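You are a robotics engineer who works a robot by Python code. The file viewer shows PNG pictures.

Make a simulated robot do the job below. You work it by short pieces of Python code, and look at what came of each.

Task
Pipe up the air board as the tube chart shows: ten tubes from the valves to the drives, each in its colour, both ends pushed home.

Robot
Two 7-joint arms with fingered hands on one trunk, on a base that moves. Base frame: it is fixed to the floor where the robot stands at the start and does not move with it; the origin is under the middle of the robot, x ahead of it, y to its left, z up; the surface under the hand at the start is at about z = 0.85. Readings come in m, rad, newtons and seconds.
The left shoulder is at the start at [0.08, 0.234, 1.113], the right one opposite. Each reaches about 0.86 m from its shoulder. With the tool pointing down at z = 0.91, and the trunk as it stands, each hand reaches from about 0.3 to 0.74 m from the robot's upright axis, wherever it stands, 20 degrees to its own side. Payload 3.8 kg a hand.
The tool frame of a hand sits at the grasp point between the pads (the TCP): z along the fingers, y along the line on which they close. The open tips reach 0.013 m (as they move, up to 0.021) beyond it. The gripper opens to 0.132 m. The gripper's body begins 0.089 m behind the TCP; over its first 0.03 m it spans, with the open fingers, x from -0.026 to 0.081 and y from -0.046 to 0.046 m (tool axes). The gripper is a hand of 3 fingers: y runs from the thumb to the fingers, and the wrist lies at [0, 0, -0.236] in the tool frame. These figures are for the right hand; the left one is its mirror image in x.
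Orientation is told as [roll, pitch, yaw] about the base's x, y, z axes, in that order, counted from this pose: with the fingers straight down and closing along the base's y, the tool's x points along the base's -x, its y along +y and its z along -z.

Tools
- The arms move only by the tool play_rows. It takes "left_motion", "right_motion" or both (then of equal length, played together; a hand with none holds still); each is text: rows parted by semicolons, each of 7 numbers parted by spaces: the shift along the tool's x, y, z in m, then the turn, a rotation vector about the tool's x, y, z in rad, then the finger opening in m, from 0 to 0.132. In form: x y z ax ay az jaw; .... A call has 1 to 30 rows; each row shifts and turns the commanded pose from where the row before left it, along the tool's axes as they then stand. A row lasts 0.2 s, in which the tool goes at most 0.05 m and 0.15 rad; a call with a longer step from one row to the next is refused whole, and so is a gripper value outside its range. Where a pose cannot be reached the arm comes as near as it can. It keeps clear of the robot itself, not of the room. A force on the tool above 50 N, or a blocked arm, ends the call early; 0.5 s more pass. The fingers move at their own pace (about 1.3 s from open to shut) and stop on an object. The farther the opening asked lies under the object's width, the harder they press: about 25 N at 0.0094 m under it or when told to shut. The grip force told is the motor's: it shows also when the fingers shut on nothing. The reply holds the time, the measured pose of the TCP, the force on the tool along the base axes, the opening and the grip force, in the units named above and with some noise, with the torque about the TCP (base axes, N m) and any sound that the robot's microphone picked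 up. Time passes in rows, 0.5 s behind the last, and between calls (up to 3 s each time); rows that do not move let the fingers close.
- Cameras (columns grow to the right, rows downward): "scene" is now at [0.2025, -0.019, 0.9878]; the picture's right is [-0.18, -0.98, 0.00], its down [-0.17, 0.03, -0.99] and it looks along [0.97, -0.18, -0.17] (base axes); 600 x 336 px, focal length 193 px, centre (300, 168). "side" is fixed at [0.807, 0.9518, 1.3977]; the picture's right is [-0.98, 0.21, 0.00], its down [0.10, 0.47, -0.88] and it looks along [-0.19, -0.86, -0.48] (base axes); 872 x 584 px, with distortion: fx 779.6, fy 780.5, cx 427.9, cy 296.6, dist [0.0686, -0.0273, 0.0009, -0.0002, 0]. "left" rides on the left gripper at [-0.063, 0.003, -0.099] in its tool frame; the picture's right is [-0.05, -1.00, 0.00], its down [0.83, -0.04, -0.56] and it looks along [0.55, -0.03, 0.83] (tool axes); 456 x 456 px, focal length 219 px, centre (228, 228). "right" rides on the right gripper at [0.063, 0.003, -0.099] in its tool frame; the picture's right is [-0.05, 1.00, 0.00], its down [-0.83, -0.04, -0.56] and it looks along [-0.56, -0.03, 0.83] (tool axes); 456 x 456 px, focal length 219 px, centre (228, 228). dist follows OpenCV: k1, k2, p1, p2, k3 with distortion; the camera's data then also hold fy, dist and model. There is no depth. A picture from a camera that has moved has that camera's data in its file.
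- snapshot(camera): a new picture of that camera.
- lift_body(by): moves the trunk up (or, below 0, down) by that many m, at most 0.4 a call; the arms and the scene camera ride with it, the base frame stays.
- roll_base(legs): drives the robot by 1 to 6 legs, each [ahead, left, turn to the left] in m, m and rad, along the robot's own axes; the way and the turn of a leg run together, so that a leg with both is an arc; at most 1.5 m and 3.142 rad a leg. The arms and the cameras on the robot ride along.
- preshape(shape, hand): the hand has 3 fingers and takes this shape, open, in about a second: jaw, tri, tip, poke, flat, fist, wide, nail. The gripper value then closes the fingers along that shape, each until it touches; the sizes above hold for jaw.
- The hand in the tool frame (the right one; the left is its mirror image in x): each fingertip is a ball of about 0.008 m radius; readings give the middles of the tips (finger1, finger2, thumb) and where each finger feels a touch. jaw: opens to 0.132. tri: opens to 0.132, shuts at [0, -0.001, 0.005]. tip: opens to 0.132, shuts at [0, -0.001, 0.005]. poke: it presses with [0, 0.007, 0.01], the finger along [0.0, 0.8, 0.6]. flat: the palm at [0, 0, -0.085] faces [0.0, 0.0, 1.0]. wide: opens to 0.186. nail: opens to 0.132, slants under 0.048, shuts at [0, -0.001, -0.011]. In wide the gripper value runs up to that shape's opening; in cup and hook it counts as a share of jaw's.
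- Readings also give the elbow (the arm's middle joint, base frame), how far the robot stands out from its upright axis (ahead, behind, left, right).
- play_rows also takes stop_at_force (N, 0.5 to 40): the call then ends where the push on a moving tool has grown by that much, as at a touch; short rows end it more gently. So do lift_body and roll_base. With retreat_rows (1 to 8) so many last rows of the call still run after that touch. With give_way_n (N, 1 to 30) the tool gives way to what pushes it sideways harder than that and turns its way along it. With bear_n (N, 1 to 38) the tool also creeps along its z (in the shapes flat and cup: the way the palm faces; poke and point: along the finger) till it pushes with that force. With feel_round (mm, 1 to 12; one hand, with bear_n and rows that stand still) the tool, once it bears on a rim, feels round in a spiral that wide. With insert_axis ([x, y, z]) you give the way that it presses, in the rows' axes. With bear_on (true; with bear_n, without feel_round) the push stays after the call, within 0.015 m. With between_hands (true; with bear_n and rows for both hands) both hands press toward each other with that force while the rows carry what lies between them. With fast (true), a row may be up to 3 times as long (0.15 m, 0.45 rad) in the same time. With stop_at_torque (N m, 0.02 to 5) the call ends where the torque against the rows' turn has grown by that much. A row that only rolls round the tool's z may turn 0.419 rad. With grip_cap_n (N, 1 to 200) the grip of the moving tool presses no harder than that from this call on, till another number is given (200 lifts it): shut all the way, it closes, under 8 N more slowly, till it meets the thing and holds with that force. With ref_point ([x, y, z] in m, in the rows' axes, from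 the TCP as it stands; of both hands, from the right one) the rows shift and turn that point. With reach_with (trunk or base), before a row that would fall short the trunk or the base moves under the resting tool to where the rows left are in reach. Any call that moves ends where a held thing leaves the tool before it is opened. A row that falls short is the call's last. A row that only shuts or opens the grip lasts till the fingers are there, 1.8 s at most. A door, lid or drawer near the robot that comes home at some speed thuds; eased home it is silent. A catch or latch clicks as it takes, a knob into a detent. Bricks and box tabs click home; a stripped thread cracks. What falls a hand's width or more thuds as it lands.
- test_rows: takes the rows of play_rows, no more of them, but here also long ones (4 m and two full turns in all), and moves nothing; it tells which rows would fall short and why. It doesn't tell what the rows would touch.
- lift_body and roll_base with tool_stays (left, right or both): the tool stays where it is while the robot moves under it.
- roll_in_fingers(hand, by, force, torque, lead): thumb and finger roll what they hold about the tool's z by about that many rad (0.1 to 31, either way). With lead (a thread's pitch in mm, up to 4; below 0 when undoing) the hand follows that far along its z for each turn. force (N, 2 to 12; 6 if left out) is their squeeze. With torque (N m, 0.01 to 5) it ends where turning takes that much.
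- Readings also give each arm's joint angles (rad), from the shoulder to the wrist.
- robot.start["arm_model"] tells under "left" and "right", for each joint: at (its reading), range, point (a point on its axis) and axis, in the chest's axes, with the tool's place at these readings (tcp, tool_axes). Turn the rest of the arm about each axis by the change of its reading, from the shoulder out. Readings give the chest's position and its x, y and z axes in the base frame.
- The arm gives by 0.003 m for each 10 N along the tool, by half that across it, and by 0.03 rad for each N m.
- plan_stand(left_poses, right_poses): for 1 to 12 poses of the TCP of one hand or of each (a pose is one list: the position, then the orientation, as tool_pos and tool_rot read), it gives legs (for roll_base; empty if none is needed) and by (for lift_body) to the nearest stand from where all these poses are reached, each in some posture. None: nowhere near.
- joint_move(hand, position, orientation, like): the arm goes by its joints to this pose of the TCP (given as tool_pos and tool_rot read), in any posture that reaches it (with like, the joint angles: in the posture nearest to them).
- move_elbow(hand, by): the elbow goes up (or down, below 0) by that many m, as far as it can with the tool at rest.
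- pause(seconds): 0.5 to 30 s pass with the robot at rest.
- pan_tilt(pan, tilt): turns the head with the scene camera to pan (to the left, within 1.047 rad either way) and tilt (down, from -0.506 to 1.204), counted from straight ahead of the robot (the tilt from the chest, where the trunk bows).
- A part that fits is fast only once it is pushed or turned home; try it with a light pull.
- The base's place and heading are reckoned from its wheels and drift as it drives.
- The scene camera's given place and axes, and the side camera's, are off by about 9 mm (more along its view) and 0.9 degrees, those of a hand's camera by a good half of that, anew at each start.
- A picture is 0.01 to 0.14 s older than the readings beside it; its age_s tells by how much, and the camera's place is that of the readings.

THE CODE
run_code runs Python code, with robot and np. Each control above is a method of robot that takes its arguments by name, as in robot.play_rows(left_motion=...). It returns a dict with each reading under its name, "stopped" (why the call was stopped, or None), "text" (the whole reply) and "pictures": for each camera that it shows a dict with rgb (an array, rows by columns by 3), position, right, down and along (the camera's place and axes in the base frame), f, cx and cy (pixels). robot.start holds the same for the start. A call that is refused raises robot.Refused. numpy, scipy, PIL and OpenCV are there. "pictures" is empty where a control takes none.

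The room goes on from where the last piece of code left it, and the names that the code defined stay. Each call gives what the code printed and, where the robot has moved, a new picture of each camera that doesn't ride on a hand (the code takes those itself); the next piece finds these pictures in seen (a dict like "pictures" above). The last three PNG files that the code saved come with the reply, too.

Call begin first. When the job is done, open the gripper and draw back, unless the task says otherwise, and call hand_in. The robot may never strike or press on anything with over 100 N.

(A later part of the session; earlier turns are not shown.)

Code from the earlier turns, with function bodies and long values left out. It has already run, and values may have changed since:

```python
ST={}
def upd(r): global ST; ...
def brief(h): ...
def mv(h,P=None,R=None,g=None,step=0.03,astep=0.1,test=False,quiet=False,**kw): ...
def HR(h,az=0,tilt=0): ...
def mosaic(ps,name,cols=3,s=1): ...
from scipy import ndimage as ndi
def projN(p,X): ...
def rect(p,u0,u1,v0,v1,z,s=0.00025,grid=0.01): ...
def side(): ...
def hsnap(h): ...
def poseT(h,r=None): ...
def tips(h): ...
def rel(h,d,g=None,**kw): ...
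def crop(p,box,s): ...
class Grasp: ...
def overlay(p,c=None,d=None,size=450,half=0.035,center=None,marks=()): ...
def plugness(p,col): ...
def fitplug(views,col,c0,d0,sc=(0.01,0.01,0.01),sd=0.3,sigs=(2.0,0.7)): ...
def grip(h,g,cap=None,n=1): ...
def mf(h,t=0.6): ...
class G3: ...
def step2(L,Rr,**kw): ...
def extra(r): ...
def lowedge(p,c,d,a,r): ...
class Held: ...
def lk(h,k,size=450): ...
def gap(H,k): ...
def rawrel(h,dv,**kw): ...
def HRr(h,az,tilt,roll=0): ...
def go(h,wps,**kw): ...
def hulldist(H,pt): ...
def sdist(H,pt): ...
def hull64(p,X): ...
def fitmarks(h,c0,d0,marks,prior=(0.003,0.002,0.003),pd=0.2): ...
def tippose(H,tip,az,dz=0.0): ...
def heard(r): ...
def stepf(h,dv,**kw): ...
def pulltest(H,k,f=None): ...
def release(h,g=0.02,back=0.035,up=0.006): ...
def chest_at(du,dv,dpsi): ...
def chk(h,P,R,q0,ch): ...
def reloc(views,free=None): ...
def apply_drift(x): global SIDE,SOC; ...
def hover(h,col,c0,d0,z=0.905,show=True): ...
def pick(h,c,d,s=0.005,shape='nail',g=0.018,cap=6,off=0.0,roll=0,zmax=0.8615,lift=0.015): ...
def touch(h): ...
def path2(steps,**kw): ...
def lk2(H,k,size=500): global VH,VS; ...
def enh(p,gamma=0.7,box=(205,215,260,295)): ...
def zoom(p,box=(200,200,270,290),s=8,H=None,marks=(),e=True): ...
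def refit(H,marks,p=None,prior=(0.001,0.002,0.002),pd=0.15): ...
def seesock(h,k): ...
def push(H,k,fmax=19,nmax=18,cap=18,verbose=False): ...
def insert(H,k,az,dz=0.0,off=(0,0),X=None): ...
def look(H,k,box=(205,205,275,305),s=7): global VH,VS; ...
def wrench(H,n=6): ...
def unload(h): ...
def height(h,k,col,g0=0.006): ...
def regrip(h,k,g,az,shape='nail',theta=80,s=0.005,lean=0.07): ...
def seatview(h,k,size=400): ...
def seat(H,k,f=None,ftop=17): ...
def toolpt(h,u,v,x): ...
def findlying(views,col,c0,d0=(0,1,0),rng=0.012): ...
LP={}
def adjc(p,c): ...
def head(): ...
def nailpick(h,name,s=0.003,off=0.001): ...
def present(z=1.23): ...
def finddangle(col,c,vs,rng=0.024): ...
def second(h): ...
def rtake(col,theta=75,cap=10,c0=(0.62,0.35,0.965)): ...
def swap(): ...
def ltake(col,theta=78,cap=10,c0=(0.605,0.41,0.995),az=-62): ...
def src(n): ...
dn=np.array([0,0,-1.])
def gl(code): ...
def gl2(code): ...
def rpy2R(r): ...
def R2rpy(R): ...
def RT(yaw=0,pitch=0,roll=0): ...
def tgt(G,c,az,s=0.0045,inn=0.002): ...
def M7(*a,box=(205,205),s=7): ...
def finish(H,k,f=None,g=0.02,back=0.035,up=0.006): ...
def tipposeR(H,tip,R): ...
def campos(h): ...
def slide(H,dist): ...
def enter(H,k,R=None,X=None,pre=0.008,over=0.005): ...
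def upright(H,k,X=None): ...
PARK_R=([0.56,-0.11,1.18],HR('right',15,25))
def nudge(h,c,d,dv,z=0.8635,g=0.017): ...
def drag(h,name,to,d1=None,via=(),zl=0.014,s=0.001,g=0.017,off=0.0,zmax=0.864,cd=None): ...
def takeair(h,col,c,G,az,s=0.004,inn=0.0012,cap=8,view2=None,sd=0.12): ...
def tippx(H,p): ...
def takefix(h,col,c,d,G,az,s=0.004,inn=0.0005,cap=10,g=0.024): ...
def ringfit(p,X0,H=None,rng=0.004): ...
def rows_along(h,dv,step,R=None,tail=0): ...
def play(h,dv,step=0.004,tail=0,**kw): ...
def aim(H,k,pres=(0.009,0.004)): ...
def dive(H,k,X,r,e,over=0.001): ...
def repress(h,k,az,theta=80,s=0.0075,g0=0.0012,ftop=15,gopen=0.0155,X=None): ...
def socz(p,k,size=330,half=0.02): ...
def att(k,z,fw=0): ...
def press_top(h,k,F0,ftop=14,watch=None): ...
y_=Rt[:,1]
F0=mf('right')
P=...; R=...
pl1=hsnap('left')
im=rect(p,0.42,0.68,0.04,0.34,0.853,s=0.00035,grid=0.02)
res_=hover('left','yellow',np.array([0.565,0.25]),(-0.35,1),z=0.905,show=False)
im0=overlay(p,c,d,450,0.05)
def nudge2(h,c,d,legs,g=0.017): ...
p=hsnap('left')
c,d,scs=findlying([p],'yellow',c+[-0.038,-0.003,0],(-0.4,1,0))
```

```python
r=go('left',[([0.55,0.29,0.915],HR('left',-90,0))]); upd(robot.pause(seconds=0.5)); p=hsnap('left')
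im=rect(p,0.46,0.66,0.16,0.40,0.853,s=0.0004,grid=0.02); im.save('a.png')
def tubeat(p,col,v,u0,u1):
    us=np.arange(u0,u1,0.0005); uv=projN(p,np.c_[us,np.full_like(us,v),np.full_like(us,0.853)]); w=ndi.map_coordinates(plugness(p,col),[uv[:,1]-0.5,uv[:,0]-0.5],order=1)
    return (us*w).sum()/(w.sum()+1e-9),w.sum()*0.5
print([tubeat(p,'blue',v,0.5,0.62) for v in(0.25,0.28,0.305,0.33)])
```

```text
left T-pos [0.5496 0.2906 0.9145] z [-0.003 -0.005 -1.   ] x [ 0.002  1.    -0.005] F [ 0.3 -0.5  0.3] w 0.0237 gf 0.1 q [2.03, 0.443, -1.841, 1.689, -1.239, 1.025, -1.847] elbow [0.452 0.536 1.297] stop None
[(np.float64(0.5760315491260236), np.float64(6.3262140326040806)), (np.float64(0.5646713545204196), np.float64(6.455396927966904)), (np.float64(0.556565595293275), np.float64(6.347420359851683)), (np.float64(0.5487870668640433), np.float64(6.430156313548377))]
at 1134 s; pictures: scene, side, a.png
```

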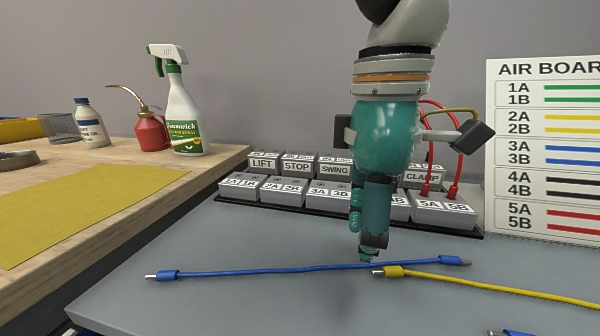

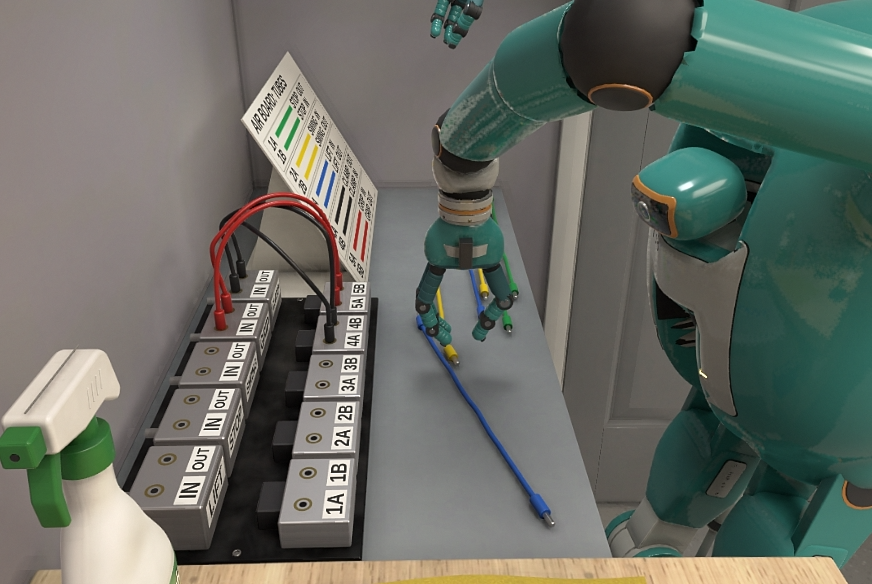

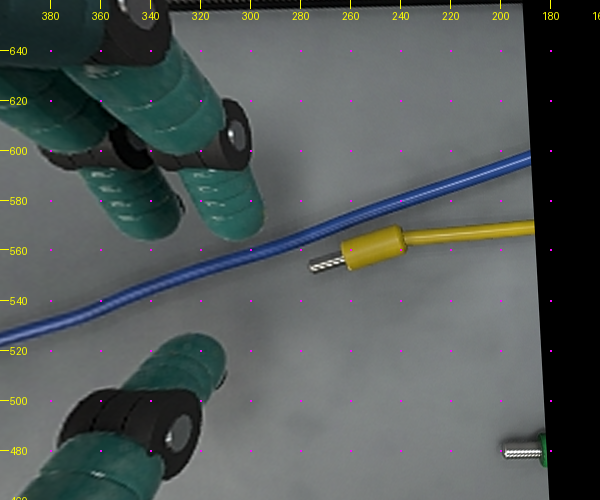

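```python
def sweep(h,c,az,dv,g=0.02,z=0.8598,rise=0.04):
    R=HR(h,az,0); M=np.array([0,-0.001,0.0045]); at=lambda q,z: np.r_[q[:2],z]-R@M; c=np.array(c,float)
    mv(h,at(c,0.876),R,g=g,step=0.012,quiet=True); r=mv(h,at(c,z),R,step=0.002,stop_at_force=2,quiet=True); print('  down',r['stopped'] is not None,tips(h)[:,2])
    r=mv(h,at(c+np.array(dv),z),R,step=0.004,stop_at_force=4,quiet=True); print('  sweep',r['stopped'] is not None,tips(h)[:,2])
    rel(h,np.r_[-np.array(dv)/np.linalg.norm(dv)*0.004,0],quiet=True); rel(h,[0,0,rise],step=0.012,quiet=True); upd(robot.pause(seconds=0.5))
sweep('left',(0.558,0.30),-80,(0.05,0))
r=go('left',[([0.56,0.24,0.915],HR('left',-80,0))]); upd(robot.pause(seconds=0.5)); p=hsnap('left')
im=rect(p,0.46,0.66,0.12,0.40,0.853,s=0.0004,grid=0.02); im.save('a.png')
print([tubeat(p,'blue',v,0.5,0.65) for v in(0.22,0.25,0.28)])
```

```text
down False [0.86   0.8599 0.8612]
  sweep False [0.8592 0.8591 0.8603]
left T-pos [0.5611 0.2421 0.9148] z [ 0.003 -0.    -1.   ] x [-0.174  0.985 -0.001] F [ 0.3  0.5 -0.5] w 0.0211 gf 0.1 q [2.046, 0.297, -1.819, 1.529, -1.183, 1.054, -1.684] elbow [0.46  0.487 1.292] stop None
[(np.float64(0.6302260801435643), np.float64(6.899561667058892)), (np.float64(0.618544232277035), np.float64(7.020483316823768)), (np.float64(0.0), np.float64(0.0))]
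at 1145 s; pictures: scene, side, a.png
```

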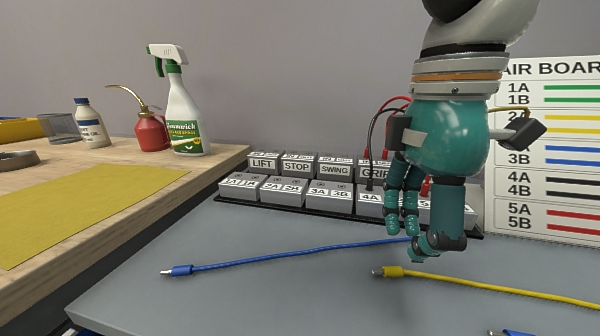

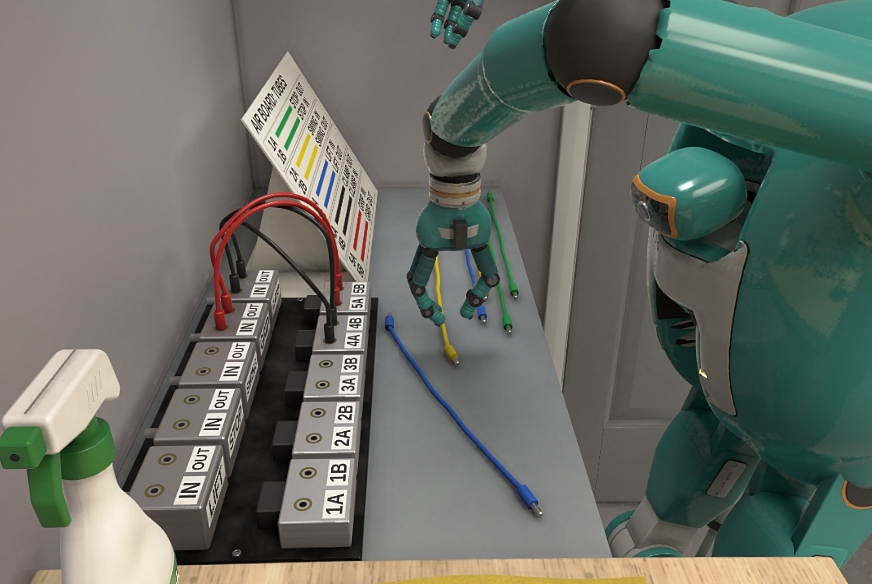

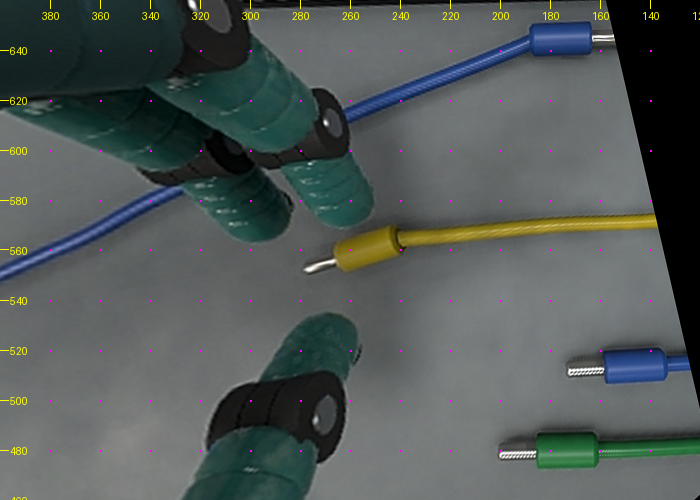

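```python
def present(z=1.28,tilt=15,uv=(0.585,0.46)):
    P,R=poseT('left')
    for wp in[(P+[0,0,0.08],R),([0.575,P[1]*0.7+0.3*0.42,1.05],HR('left',-85,0)),([0.58,0.42,1.16],HR('left',-82,8)),([uv[0],uv[1],z],HR('left',-80,tilt))]:
        r=go('left',[wp],step=0.02)
        if r is None or r['stopped']: return False
    print(touch('left')); return True
LP['yel1']=('yellow',np.array([0.561,0.251,0.856]),np.array([-0.33,0.94,0]))
ok,ims=nailpick('left','yel1'); print(ok)
if ok: ok=present()
mosaic(ims+[crop(hsnap('left'),(170,180,300,300),3.5)],'a.png')
```

```text
grip left w 0.0255 gf 0.0 touch None tips [[-0.0114, 0.021, -0.0111], [0.0118, 0.021, -0.0113], [-0.0003, -0.0221, -0.0114]]
left T-pos [0.5644 0.238  0.8926] z [-0.001  0.002 -1.   ] x [-0.326  0.946  0.003] F [ 0.3  0.2 -1.4] w 0.0255 gf 0.1 q [2.03, 0.246, -1.869, 1.477, -1.166, 1.012, -1.55] elbow [0.462 0.476 1.275] stop None
plug [0.5602 0.2504 0.856 ] [-0.3084  0.9513  0.    ] [0.47]
  above: err [-0.0004 -0.0019]
  down True tips z [0.857  0.856  0.8576] None
  shut 0.0088 6.2 [[-0.0073, 0.0084, -0.0087], [0.0111, 0.0063, -0.0103], [-0.0004, -0.0058, -0.0104]] [0.8565 0.8561 0.8586]
  lifted 0.0075 4.2 [[-0.0072, 0.0062, -0.0102], [0.0114, 0.0053, -0.0106], [-0.0001, -0.0076, -0.0101]]
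  grip left w 0.0056 gf 9.6 touch [[-0.0063, 0.006, -0.0109], [0.0093, 0.003, -0.007], [0.0027, -0.0058, -0.008]] tips [[-0.0119, 0.0094, -0.0122], [0.0122, 0.0096, -0.0118], [0.0001, -0.0122, -0.0127]]
True
left T-pos [0.5621 0.2471 0.9405] z [ 0.001  0.003 -1.   ] x [-0.307  0.952  0.003] F [ 0.2 -0.8  0.7] w 0.0058 gf 9.8 q [2.084, 0.335, -1.801, 1.543, -1.143, 1.087, -1.571] elbow [0.453 0.494 1.304] stop None
left T-pos [0.5746 0.2993 1.051 ] z [-0.002 -0.002 -1.   ] x [-0.084  0.996 -0.002] F [ 0.7 -1.4 -0.6] w 0.0057 gf 9.6 q [2.185, 0.559, -1.695, 1.578, -1.033, 1.286, -1.934] elbow [0.428 0.55  1.359] stop None
left T-pos [0.5812 0.4204 1.1608] z [ 0.021 -0.138 -0.99 ] x [-0.136  0.981 -0.139] F [-0.1 -0.4  0.1] w 0.0057 gf 10.0 q [2.197, 0.962, -1.602, 1.613, -0.934, 1.447, -2.149] elbow [0.362 0.661 1.38 ] stop None
left T-pos [0.5833 0.4597 1.2791] z [ 0.046 -0.253 -0.966] x [-0.17   0.951 -0.257] F [-0.2 -0.8 -0.7] w 0.0054 gf 9.4 q [2.304, 1.031, -1.538, 1.339, -0.798, 1.674, -2.281] elbow [0.334 0.67  1.402] stop None
[[-0.0063, 0.006, -0.0113], [0.0084, 0.0036, -0.0071], [0.0032, -0.0061, -0.0085]]
at 1166 s; pictures: scene, side, a.png
```

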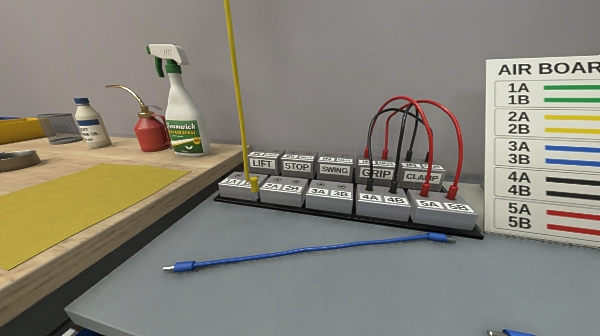

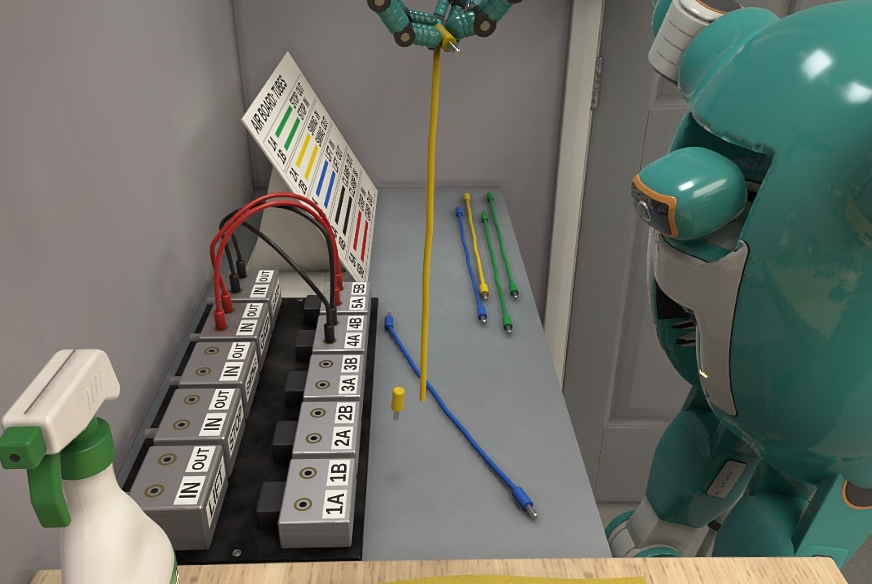

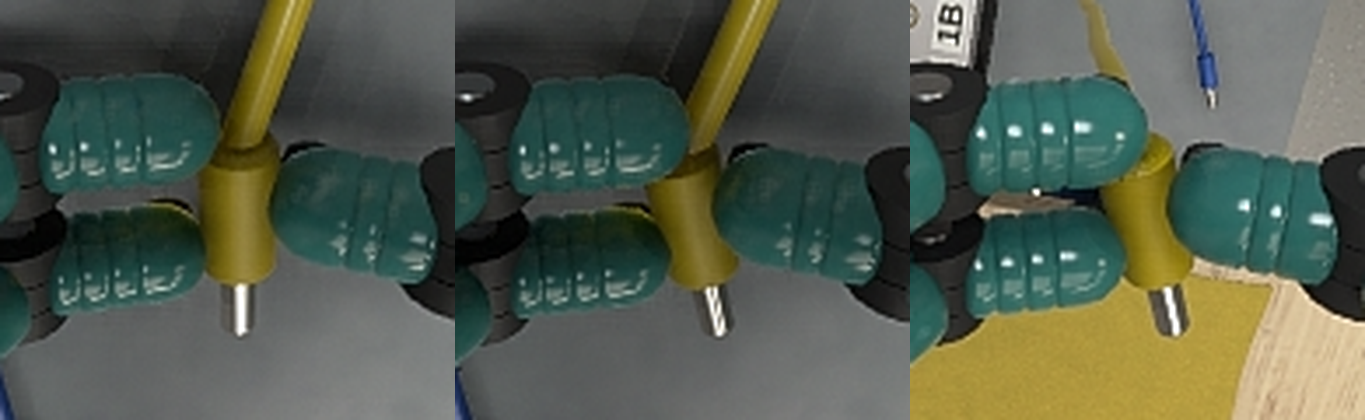

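```python
ims=[]
for i in range(3):
    upd(robot.pause(seconds=1.5)); vs=[side(),head()]; ims+=[crop(vs[0],(360,330,460,430),3),crop(vs[1],(215,130,305,220),3.3)]
mosaic(ims,'a.png',cols=6); print(touch('left'))
```

```text
[[-0.0055, 0.0058, -0.011], [0.0091, 0.0036, -0.0065], [0.0027, -0.0056, -0.0078]]
at 1174 s; pictures: scene, side, a.png
```

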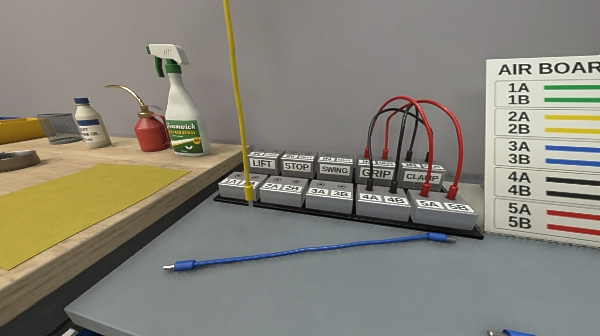

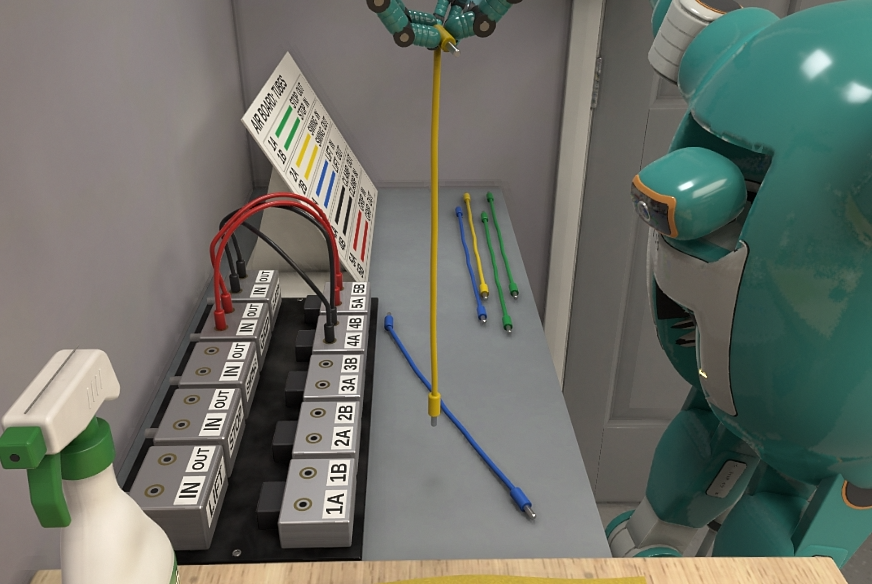

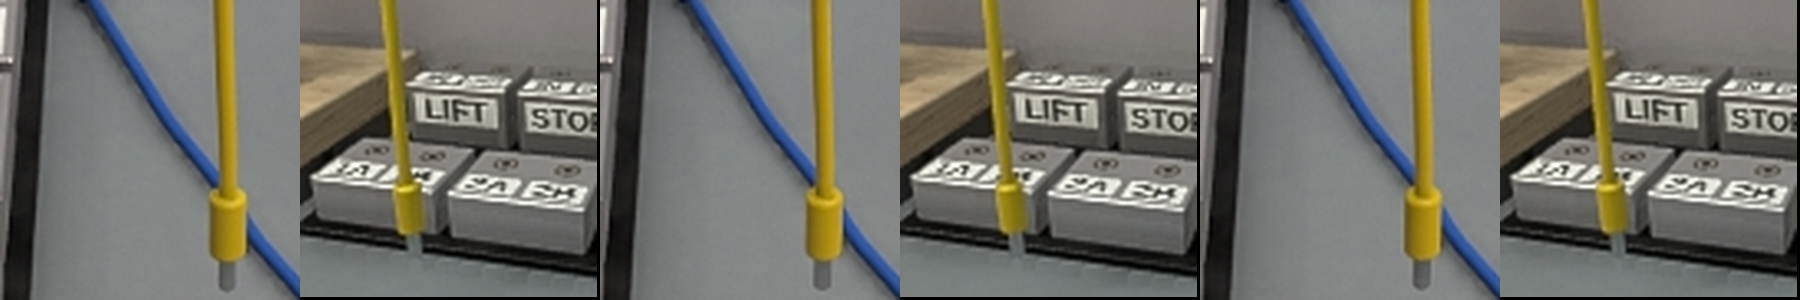

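```python
r=go('left',[([0.61,0.38,1.305],HR('left',-80,15))],step=0.008); upd(robot.pause(seconds=3))
HB,ims=rtake('yellow',78,c0=(0.612,0.372,0.965)); print(touch('left'))
mosaic(ims+[crop(hsnap('left'),(170,180,300,300),2.3)],'a.png',cols=4)
```

```text
left T-pos [0.6102 0.3797 1.3041] z [ 0.044 -0.253 -0.966] x [-0.17   0.951 -0.257] F [-0.2 -0.4 -0.1] w 0.0054 gf 9.3 q [2.377, 0.782, -1.536, 1.089, -0.766, 1.709, -2.243] elbow [0.371 0.592 1.417] stop None
dangling [0.6115 0.3784 0.9547] [0.51, 0.47]
right T-pos [0.5843 0.3331 0.9654] z [ 0.487  0.848 -0.21 ] x [0.104 0.182 0.978] F [-0.1 -0.6 -1. ] w 0.0356 gf 0.0 q [0.435, 0.766, -0.705, 2.286, -2.861, 0.567, -1.058] elbow [ 0.38  -0.145  0.952] stop None
  near [0.6116 0.3781 0.9552] [ 0.0043  0.0077 -1.    ] [0.41, 0.52]
  refit [0.6126 0.3789 0.9552] [0.4] shift [ 0.0004 -0.0011 -0.0011]
  grip right w 0.0058 gf 3.5 touch [[0.006, -0.0011, 0.0043], None, [-0.0003, -0.0121, 0.0046]] tips [[0.012, 0.0024, 0.0063], [-0.0116, 0.0101, 0.0052], [0.0001, -0.0155, 0.0039]]
  grip right w 0.0048 gf 7.3 touch [[0.0062, 0.0004, 0.0034], [-0.0111, 0.0015, 0.0052], [0.0001, -0.0101, 0.0037]] tips [[0.0124, 0.0045, 0.0052], [-0.0116, 0.009, 0.0041], [0.0, -0.0141, 0.0036]]
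[[-0.0053, 0.0058, -0.0112], [0.009, 0.0039, -0.007], [0.002, -0.0057, -0.007]]
at 1192 s; pictures: scene, side, a.png
```

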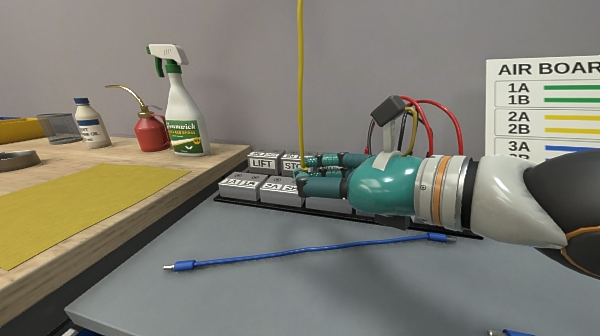

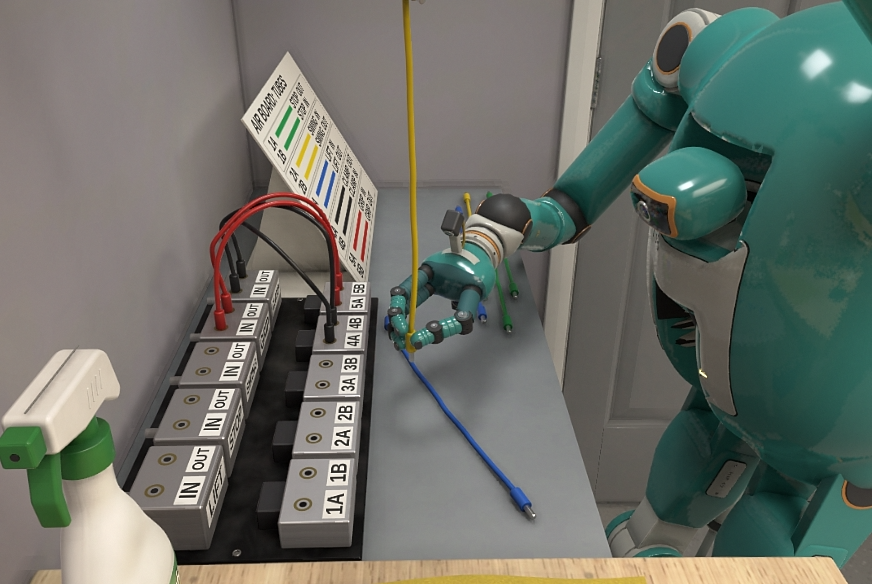

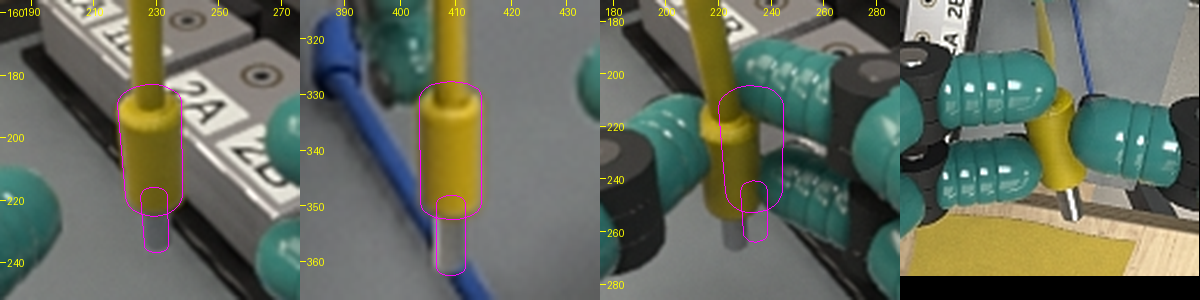

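```python
grip('right',0.02,200,3); upd(robot.pause(seconds=1.0)); p=hsnap('right'); c,d=HB.world()
c,d,scs=fitplug([p,side()],'yellow',c,dn,sc=(0.004,0.004,0.003),sd=0.05,sigs=(1.2,0.7)); Pn,Rn=poseT('right'); ct=p['tool'][1].T@(c-p['tool'][0]); print(ct,scs)
want=np.array([-0.0038,-0.001,0.0045]); play('right',Rn@(ct-want),0.003,tail=2); p1=hsnap('right')
grip('right',0.014,None,1); grip('right',0,5,3); grip('right',0,10,4); VH=hsnap('right')
mosaic([zoom(q,(205,195,275,285),6,H=HB) for q in(p,p1,VH)],'a.png')
```

```text
grip right w 0.0213 gf 0.0 touch None tips [[0.0118, 0.018, 0.0053], [-0.012, 0.0172, 0.0051], [-0.0009, -0.0185, 0.0036]]
[-0.0048 -0.0034  0.0016] [0.43, 0.42]
  grip right w 0.0147 gf 0.0 touch None tips [[0.0125, 0.0133, 0.0051], [-0.0116, 0.0137, 0.0046], [0.0003, -0.0154, 0.0026]]
  grip right w 0.0038 gf 5.2 touch [[0.0071, 0.0064, 0.0038], [-0.0117, 0.0062, 0.0055], [-0.0015, -0.0052, 0.0039]] tips [[0.0117, 0.0096, 0.0059], [-0.0128, 0.0123, 0.0066], [-0.0001, -0.0119, 0.0051]]
  grip right w 0.0038 gf 10.2 touch [[0.0059, 0.0062, 0.0038], [-0.0118, 0.0076, 0.0066], [-0.0005, -0.004, 0.0041]] tips [[0.0121, 0.0097, 0.0043], [-0.0128, 0.0123, 0.0066], [0.0006, -0.0107, 0.0044]]
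at 1202 s; pictures: scene, side, a.png
```

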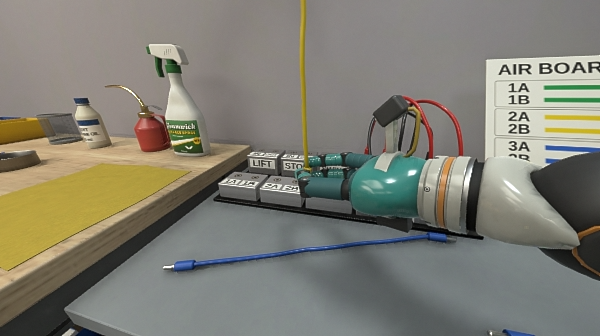

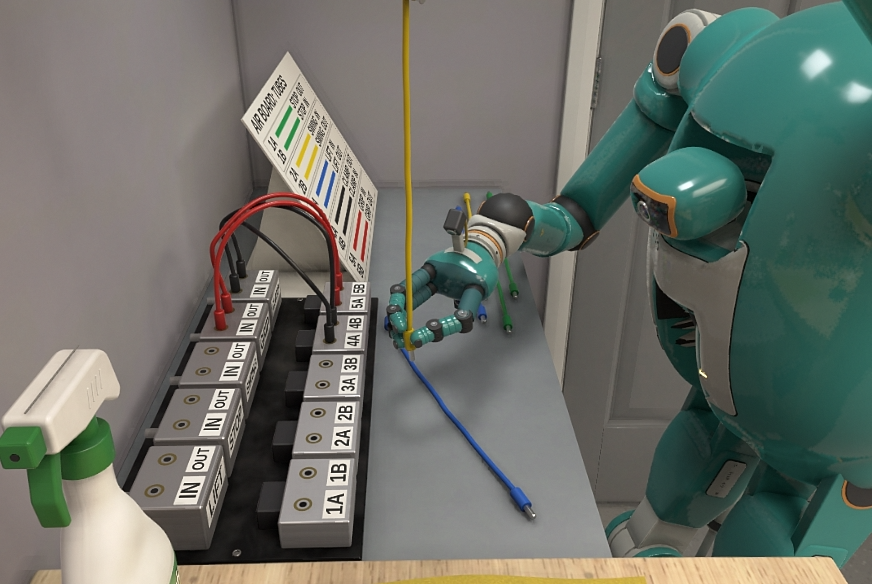

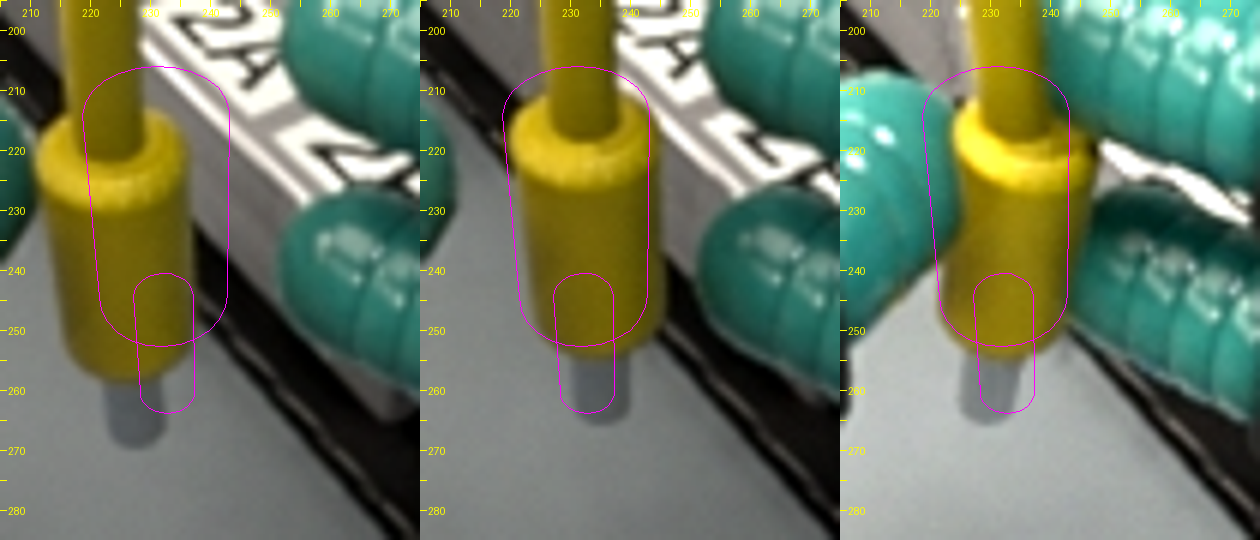

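```python
def swap():
    r=path2([(([0.60,0.50,1.22],HR('left',-76,22)),([0.61,0.31,1.07],HR('right',62,55))),
             (([0.61,0.51,1.11],HR('left',-70,38)),([0.605,0.28,1.19],HR('right',70,35))),
             (([0.62,0.44,1.03],HR('left',-65,60)),([0.60,0.28,1.29],HR('right',76,22)))],step=0.02,astep=0.08)
    if not r: return False
    grip('left',0.04,200,3); P,R=poseT('left'); r=mv('left',P-R[:,2]*0.07,R,step=0.015)
    upd(robot.preshape(shape='jaw',hand='left')); grip('left',0.036,200,6); print(touch('right')); return True
ok=swap()
if ok:
    upd(robot.pause(seconds=3))
    vs=[hsnap('left'),head()]; c,scs=finddangle('yellow',np.array([0.61,0.40,0.99]),vs,rng=0.036)
    mosaic([overlay(p,c,dn,400,0.04) for p in vs]+[zoom(hsnap('right'),(205,195,275,285),5,H=HB)],'a.png')
```

```text
left T-pos [0.6188 0.4422 1.0308] z [ 0.362 -0.787 -0.499] x [-0.209  0.453 -0.866] F [-0.7 -0.4 -0.5] w 0.0014 gf 13.7 q [1.452, 1.319, -1.431, 1.894, -0.592, 0.494, -2.686] elbow [0.289 0.786 1.225] stop None
right T-pos [0.6001 0.2817 1.2885] z [ 0.094  0.366 -0.926] x [0.224 0.898 0.378] F [ 0.6 -0.3 -1.3] w 0.0038 gf 9.9 q [1.932, 0.927, -0.801, 1.555, -1.215, 1.796, -1.45] elbow [ 0.526 -0.038  1.326] stop None
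[[-0.0057, 0.0014, -0.012], [0.0085, 0.0046, -0.0062], [0.0045, -0.0041, -0.0053]] [[0.0052, 0.0071, 0.0035], [-0.0117, 0.0071, 0.006], [-0.0012, -0.0043, 0.0041]]
  grip left w 0.0394 gf 0.1 touch None tips [[-0.0119, 0.0284, -0.0113], [0.0124, 0.0283, -0.0109], [0.0004, -0.0284, -0.0117]]
left T-pos [0.5915 0.4975 1.0661] z [ 0.362 -0.786 -0.5  ] x [-0.21   0.454 -0.866] F [-0.5  0.9  0.4] w 0.0394 gf 0.0 q [1.398, 1.496, -1.326, 1.92, -0.51, 0.649, -2.751] elbow [0.243 0.809 1.24 ] stop None
  grip left w 0.0352 gf 0.0 touch None tips [[-0.0123, 0.0258, 0.005], [0.0124, 0.0258, 0.0051], [0.0001, -0.0272, 0.0046]]
[[0.0059, 0.0068, 0.0043], [-0.0108, 0.0068, 0.0061], [-0.0005, -0.0039, 0.0046]]
dangling [0.6283 0.4418 1.0138] [0.42, 0.51]
at 1217 s; pictures: scene, side, a.png
```

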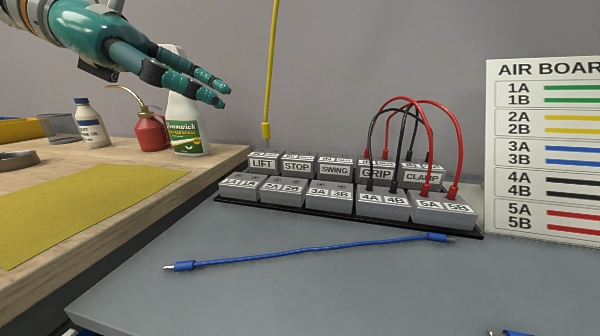

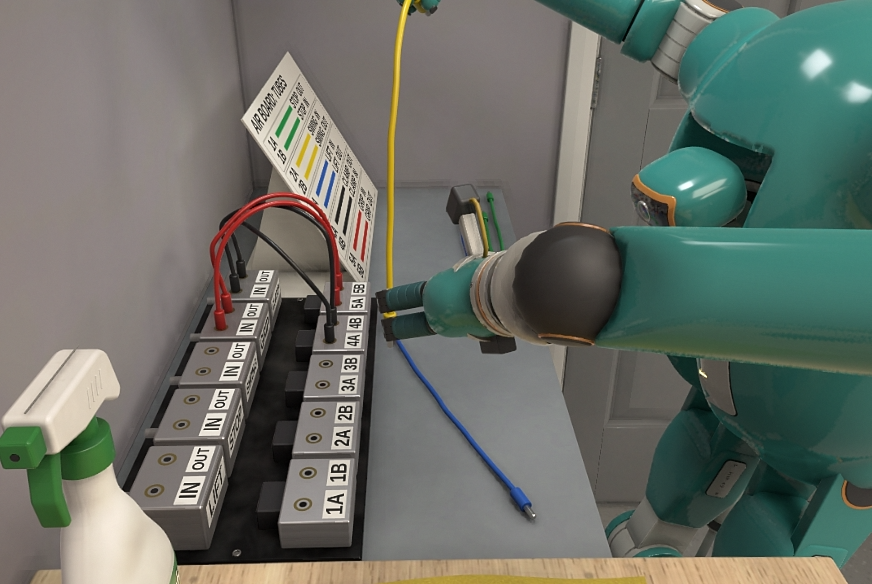

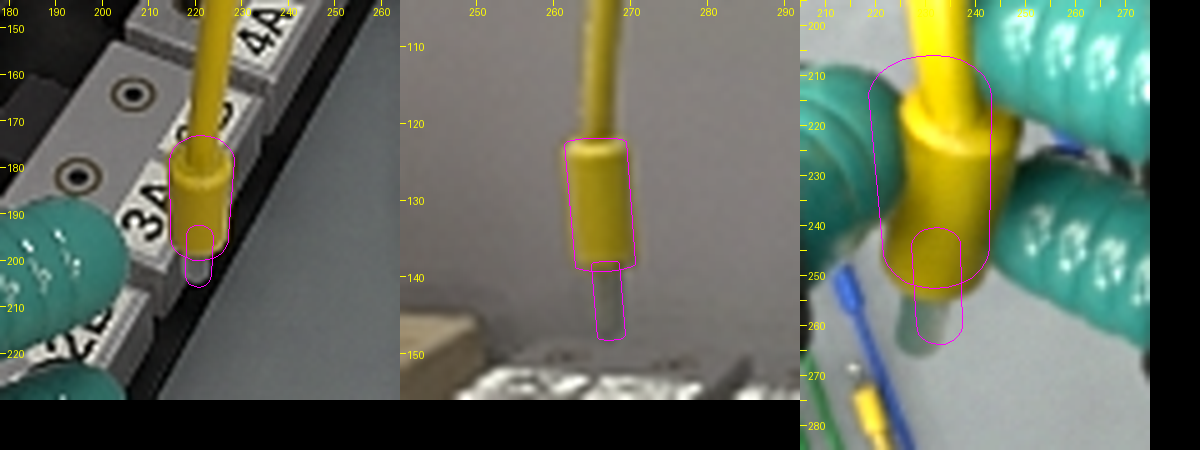

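```python
def ltake(col,theta=76,cap=10,c0=(0.605,0.41,0.995),az=-62,s=0.006):
    c,scs=finddangle(col,np.array(c0),[hsnap('left'),head()],rng=0.012)
    if min(scs)<0.2: return None,[]
    G=G3('left',theta); P,R=G.pose(c,az)
    r=go('left',[(P-R[:,2]*0.05,R)],grip_cap_n=200)
    if r is None: return None,[]
    return takeair('left',col,c,G,az,cap=cap,s=s,sd=0.08,inn=0.0008)
HA,ims=ltake('yellow',76,c0=c); mosaic(ims+[zoom(hsnap('left'),(205,195,275,285),4,H=HA)],'a.png',cols=4); print(brief('left'))
```

```text
dangling [0.6283 0.4418 1.0138] [0.42, 0.51]
left T-pos [0.606  0.4899 1.0265] z [ 0.457 -0.856 -0.243] x [-0.107  0.218 -0.97 ] F [-0.4 -0.8 -0.5] w 0.0352 gf 0.1 q [0.829, 1.314, -0.852, 1.857, -0.426, 0.574, -3.03] elbow [0.224 0.81  1.133] stop None
  near [0.6289 0.4421 1.0139] [ 0.0075 -0.0275 -0.9996] [0.5, 0.52]
  refit [0.6279 0.4423 1.0139] [0.43] shift [-0.0011 -0.0003 -0.0004]
  grip left w 0.006 gf 4.0 touch [[-0.0071, 0.003, 0.0069], [0.011, 0.0055, 0.0079], [-0.0017, -0.0064, 0.0055]] tips [[-0.012, 0.0084, 0.0055], [0.0128, 0.0105, 0.0037], [0.0003, -0.013, 0.004]]
  grip left w 0.0036 gf 5.1 touch [[-0.0068, 0.0052, 0.0094], [0.0072, 0.0065, 0.0131], [-0.002, -0.0049, 0.0064]] tips [[-0.012, 0.0084, 0.0055], [0.012, 0.0092, 0.0041], [-0.0001, -0.0105, 0.0025]]
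left T-pos [0.6272 0.4471 1.0215] z [ 0.456 -0.865 -0.21 ] x [-0.099  0.186 -0.978] F [ 0.  -0.5 -0.7] w 0.0036 gf 5.1 q [0.778, 1.115, -0.726, 1.833, -0.744, 0.562, -2.782] elbow [0.254 0.787 1.079] stop None
at 1225 s; pictures: scene, side, a.png
```

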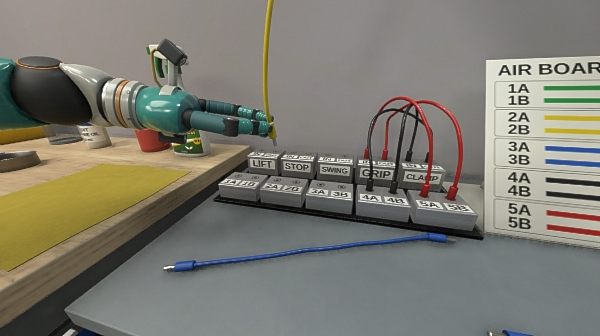

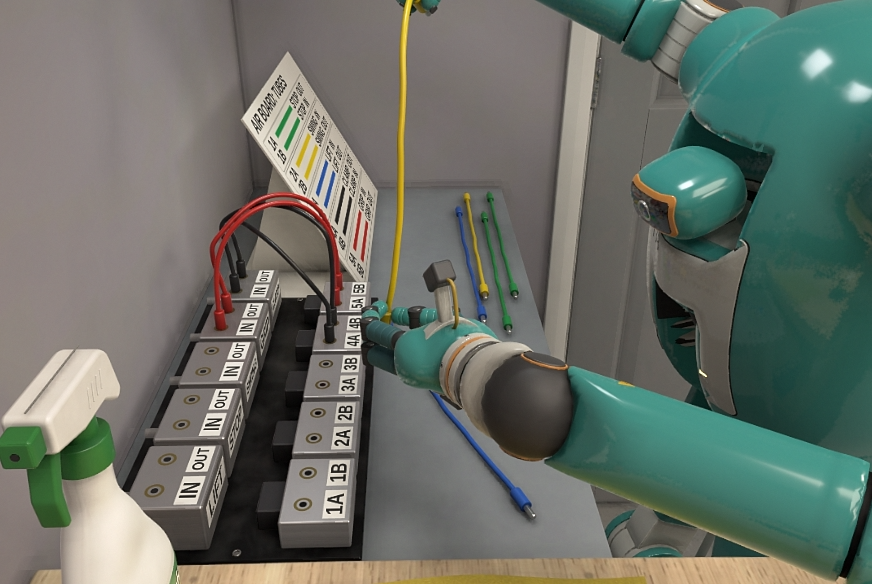

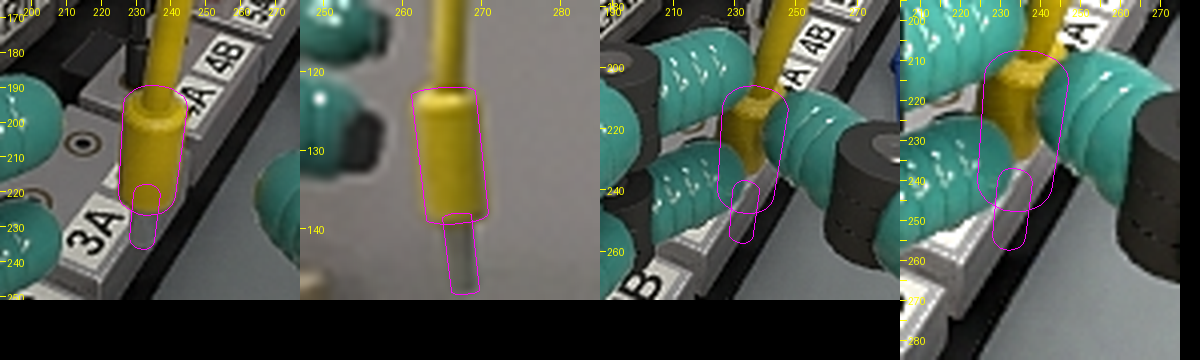

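```python
def recentre(h,col,H,want,cap=10,g=0.022):
    grip(h,g,200,3); upd(robot.pause(seconds=1.5)); p=hsnap(h); c,d=H.world(); v2=second(h)
    c,d,scs=fitplug([p,v2],col,c,np.array([0,0,-1.]),sc=(0.004,0.004,0.003),sd=0.05,sigs=(2,1.2,0.7)); Pn,Rn=poseT(h); ct=p['tool'][1].T@(c-p['tool'][0]); print('  in tool',ct,p['tool'][1].T@d,scs)
    ims=[overlay(v2,c,d,360,0.03),overlay(p,c,d,360,0.03)]
    play(h,Rn@(ct-want),0.003,tail=2); p1=hsnap(h)
    grip(h,0.014,None,1); grip(h,0,5,3); grip(h,0,cap,4)
    return ims+[zoom(q,(205,195,275,285),4,H=H) for q in(p1,hsnap(h))]
WANT={'left':np.array([0.005,-0.001,0.0025]),'right':np.array([-0.0038,-0.001,0.0045])}
ims=recentre('left','yellow',HA,WANT['left']); mosaic(ims,'a.png',cols=4)
```

```text
grip left w 0.0208 gf 0.1 touch None tips [[-0.012, 0.0188, 0.0056], [0.0112, 0.018, 0.0049], [0.0004, -0.0195, 0.0039]]
  in tool [0.0043 0.0035 0.0033] [0.9755 0.0477 0.2146] [0.53, 0.07]
  grip left w 0.0128 gf 0.2 touch None tips [[-0.0125, 0.0127, 0.0052], [0.0119, 0.0132, 0.0051], [0.0006, -0.0139, 0.0037]]
  grip left w 0.0 gf 5.1 touch None tips [[-0.0128, 0.0039, 0.0037], [0.0117, 0.0033, 0.0048], [0.0004, -0.0049, 0.0031]]
  grip left w 0.0 gf 10.0 touch None tips [[-0.0116, 0.0031, 0.0052], [0.0117, 0.0033, 0.0048], [0.0001, -0.0039, 0.0028]]
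at 1232 s; pictures: scene, side, a.png
```

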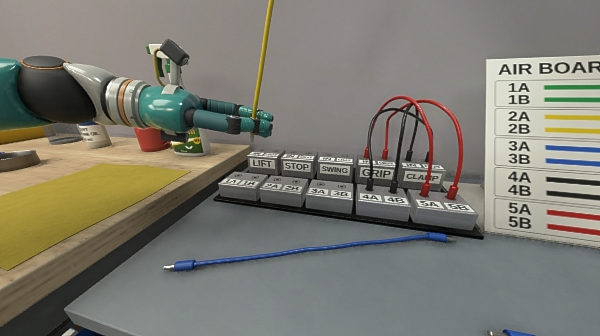

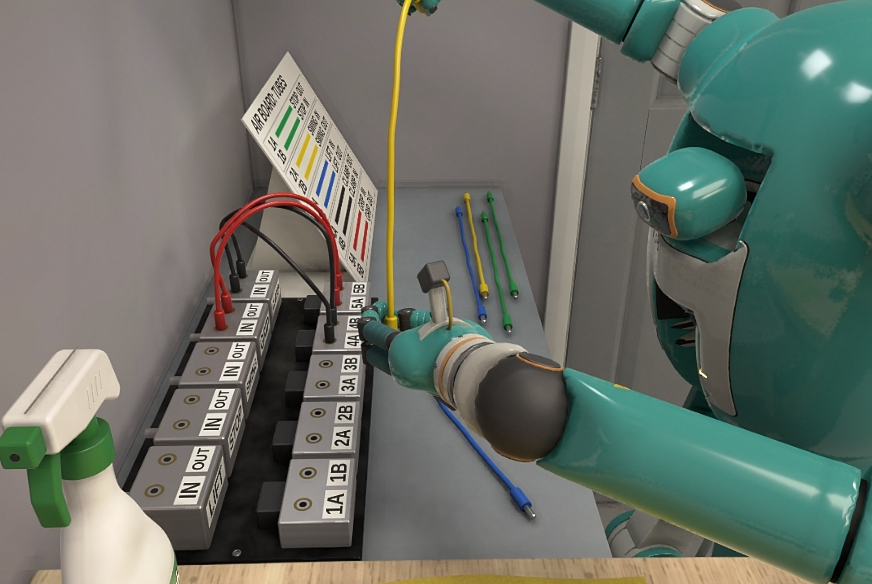

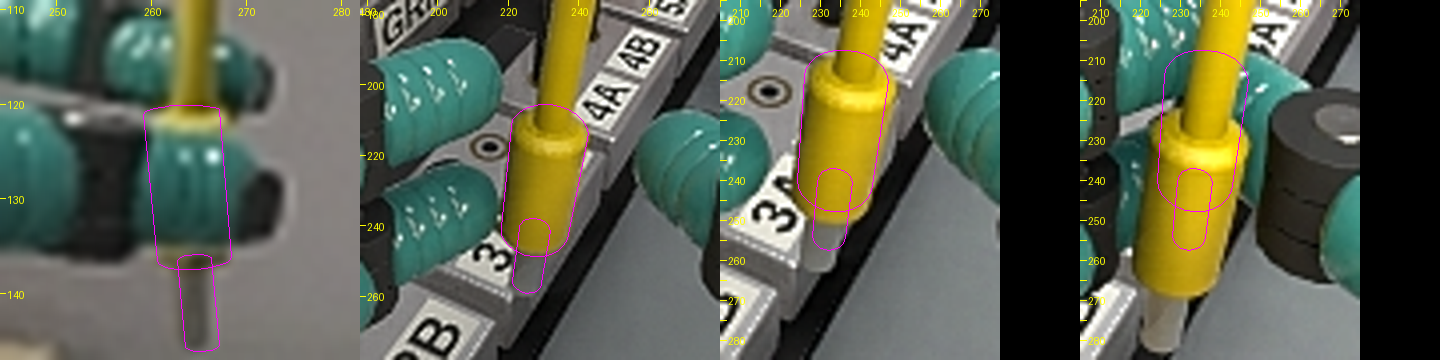

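```python
def retake(h,col,G,az,s,inn,cap=10,c0=None):
    grip(h,0.034,200,4); P,R=poseT(h); c=P+R@(G.M+G.d*s) if c0 is None else c0
    mv(h,P-R[:,2]*0.03+[0,0,0.02],R,step=0.012,quiet=True); upd(robot.pause(seconds=2)); vs=[hsnap(h)]
    mv(h,P-R[:,2]*0.03+[0,0,-0.015],R,step=0.012,quiet=True); upd(robot.pause(seconds=0.6)); vs+=[hsnap(h),second(h)]
    c,scs=finddangle(col,c,vs,rng=0.006); c,d,scs=fitplug(vs,col,c,np.array([0,0,-1.]),sc=(0.003,0.003,0.003),sd=0.08,sigs=(1.0,0.7)); print(c,d,scs)
    ims=[overlay(p,c,d,300,0.03) for p in vs]
    P,R=G.pose(c-d*s,az,d); P=P+R[:,2]*inn; go(h,[(P-R[:,2]*0.02,R),(P,R)],step=0.008); grip(h,0.019,None,2); upd(robot.pause(seconds=0.6))
    p=hsnap(h); c2,_,sc2=fitplug([p],col,c,d,sc=(0.003,0.003,0),sd=0,sigs=(1.2,0.7)); Pn,Rn=p['tool']; print('in tool',Rn.T@(c-Pn),Rn.T@(c2-Pn),Rn.T@d,sc2)
    return c,d,ims+[zoom(p,(205,195,275,285),4),overlay(second(h),c,d,300,0.03)]
G=G3('left',80)
c,d,ims=retake('left','yellow',G,-62,0.0055,0.0015,c0=np.array([0.628,0.442,1.014])); mosaic(ims,'a.png',cols=5)
```

```text
grip left w 0.0341 gf 0.1 touch None tips [[-0.0117, 0.0249, 0.0049], [0.0117, 0.0252, 0.0048], [0.0001, -0.026, 0.0038]]
dangling [0.6317 0.4503 1.018 ] [0.45, 0.43, 0.49]
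[0.6317 0.4503 1.0182] [ 0.0296  0.0804 -0.9963] [0.52, 0.48, 0.52]
left T-pos [0.6308 0.4527 1.0253] z [ 0.471 -0.851 -0.231] x [-0.055  0.233 -0.971] F [ 0.2 -0.8  0.8] w 0.0341 gf 0.1 q [0.757, 1.105, -0.66, 1.843, -0.862, 0.585, -2.728] elbow [0.249 0.785 1.074] stop None
  grip left w 0.0201 gf 0.1 touch None tips [[-0.0127, 0.0161, 0.0053], [0.0117, 0.0163, 0.0045], [-0.0001, -0.0173, 0.0031]]
in tool [ 0.0063 -0.0006  0.0036] [ 0.0061 -0.0001  0.0048] [0.9843 0.0013 0.1764] [0.51]
at 1242 s; pictures: scene, side, a.png
```

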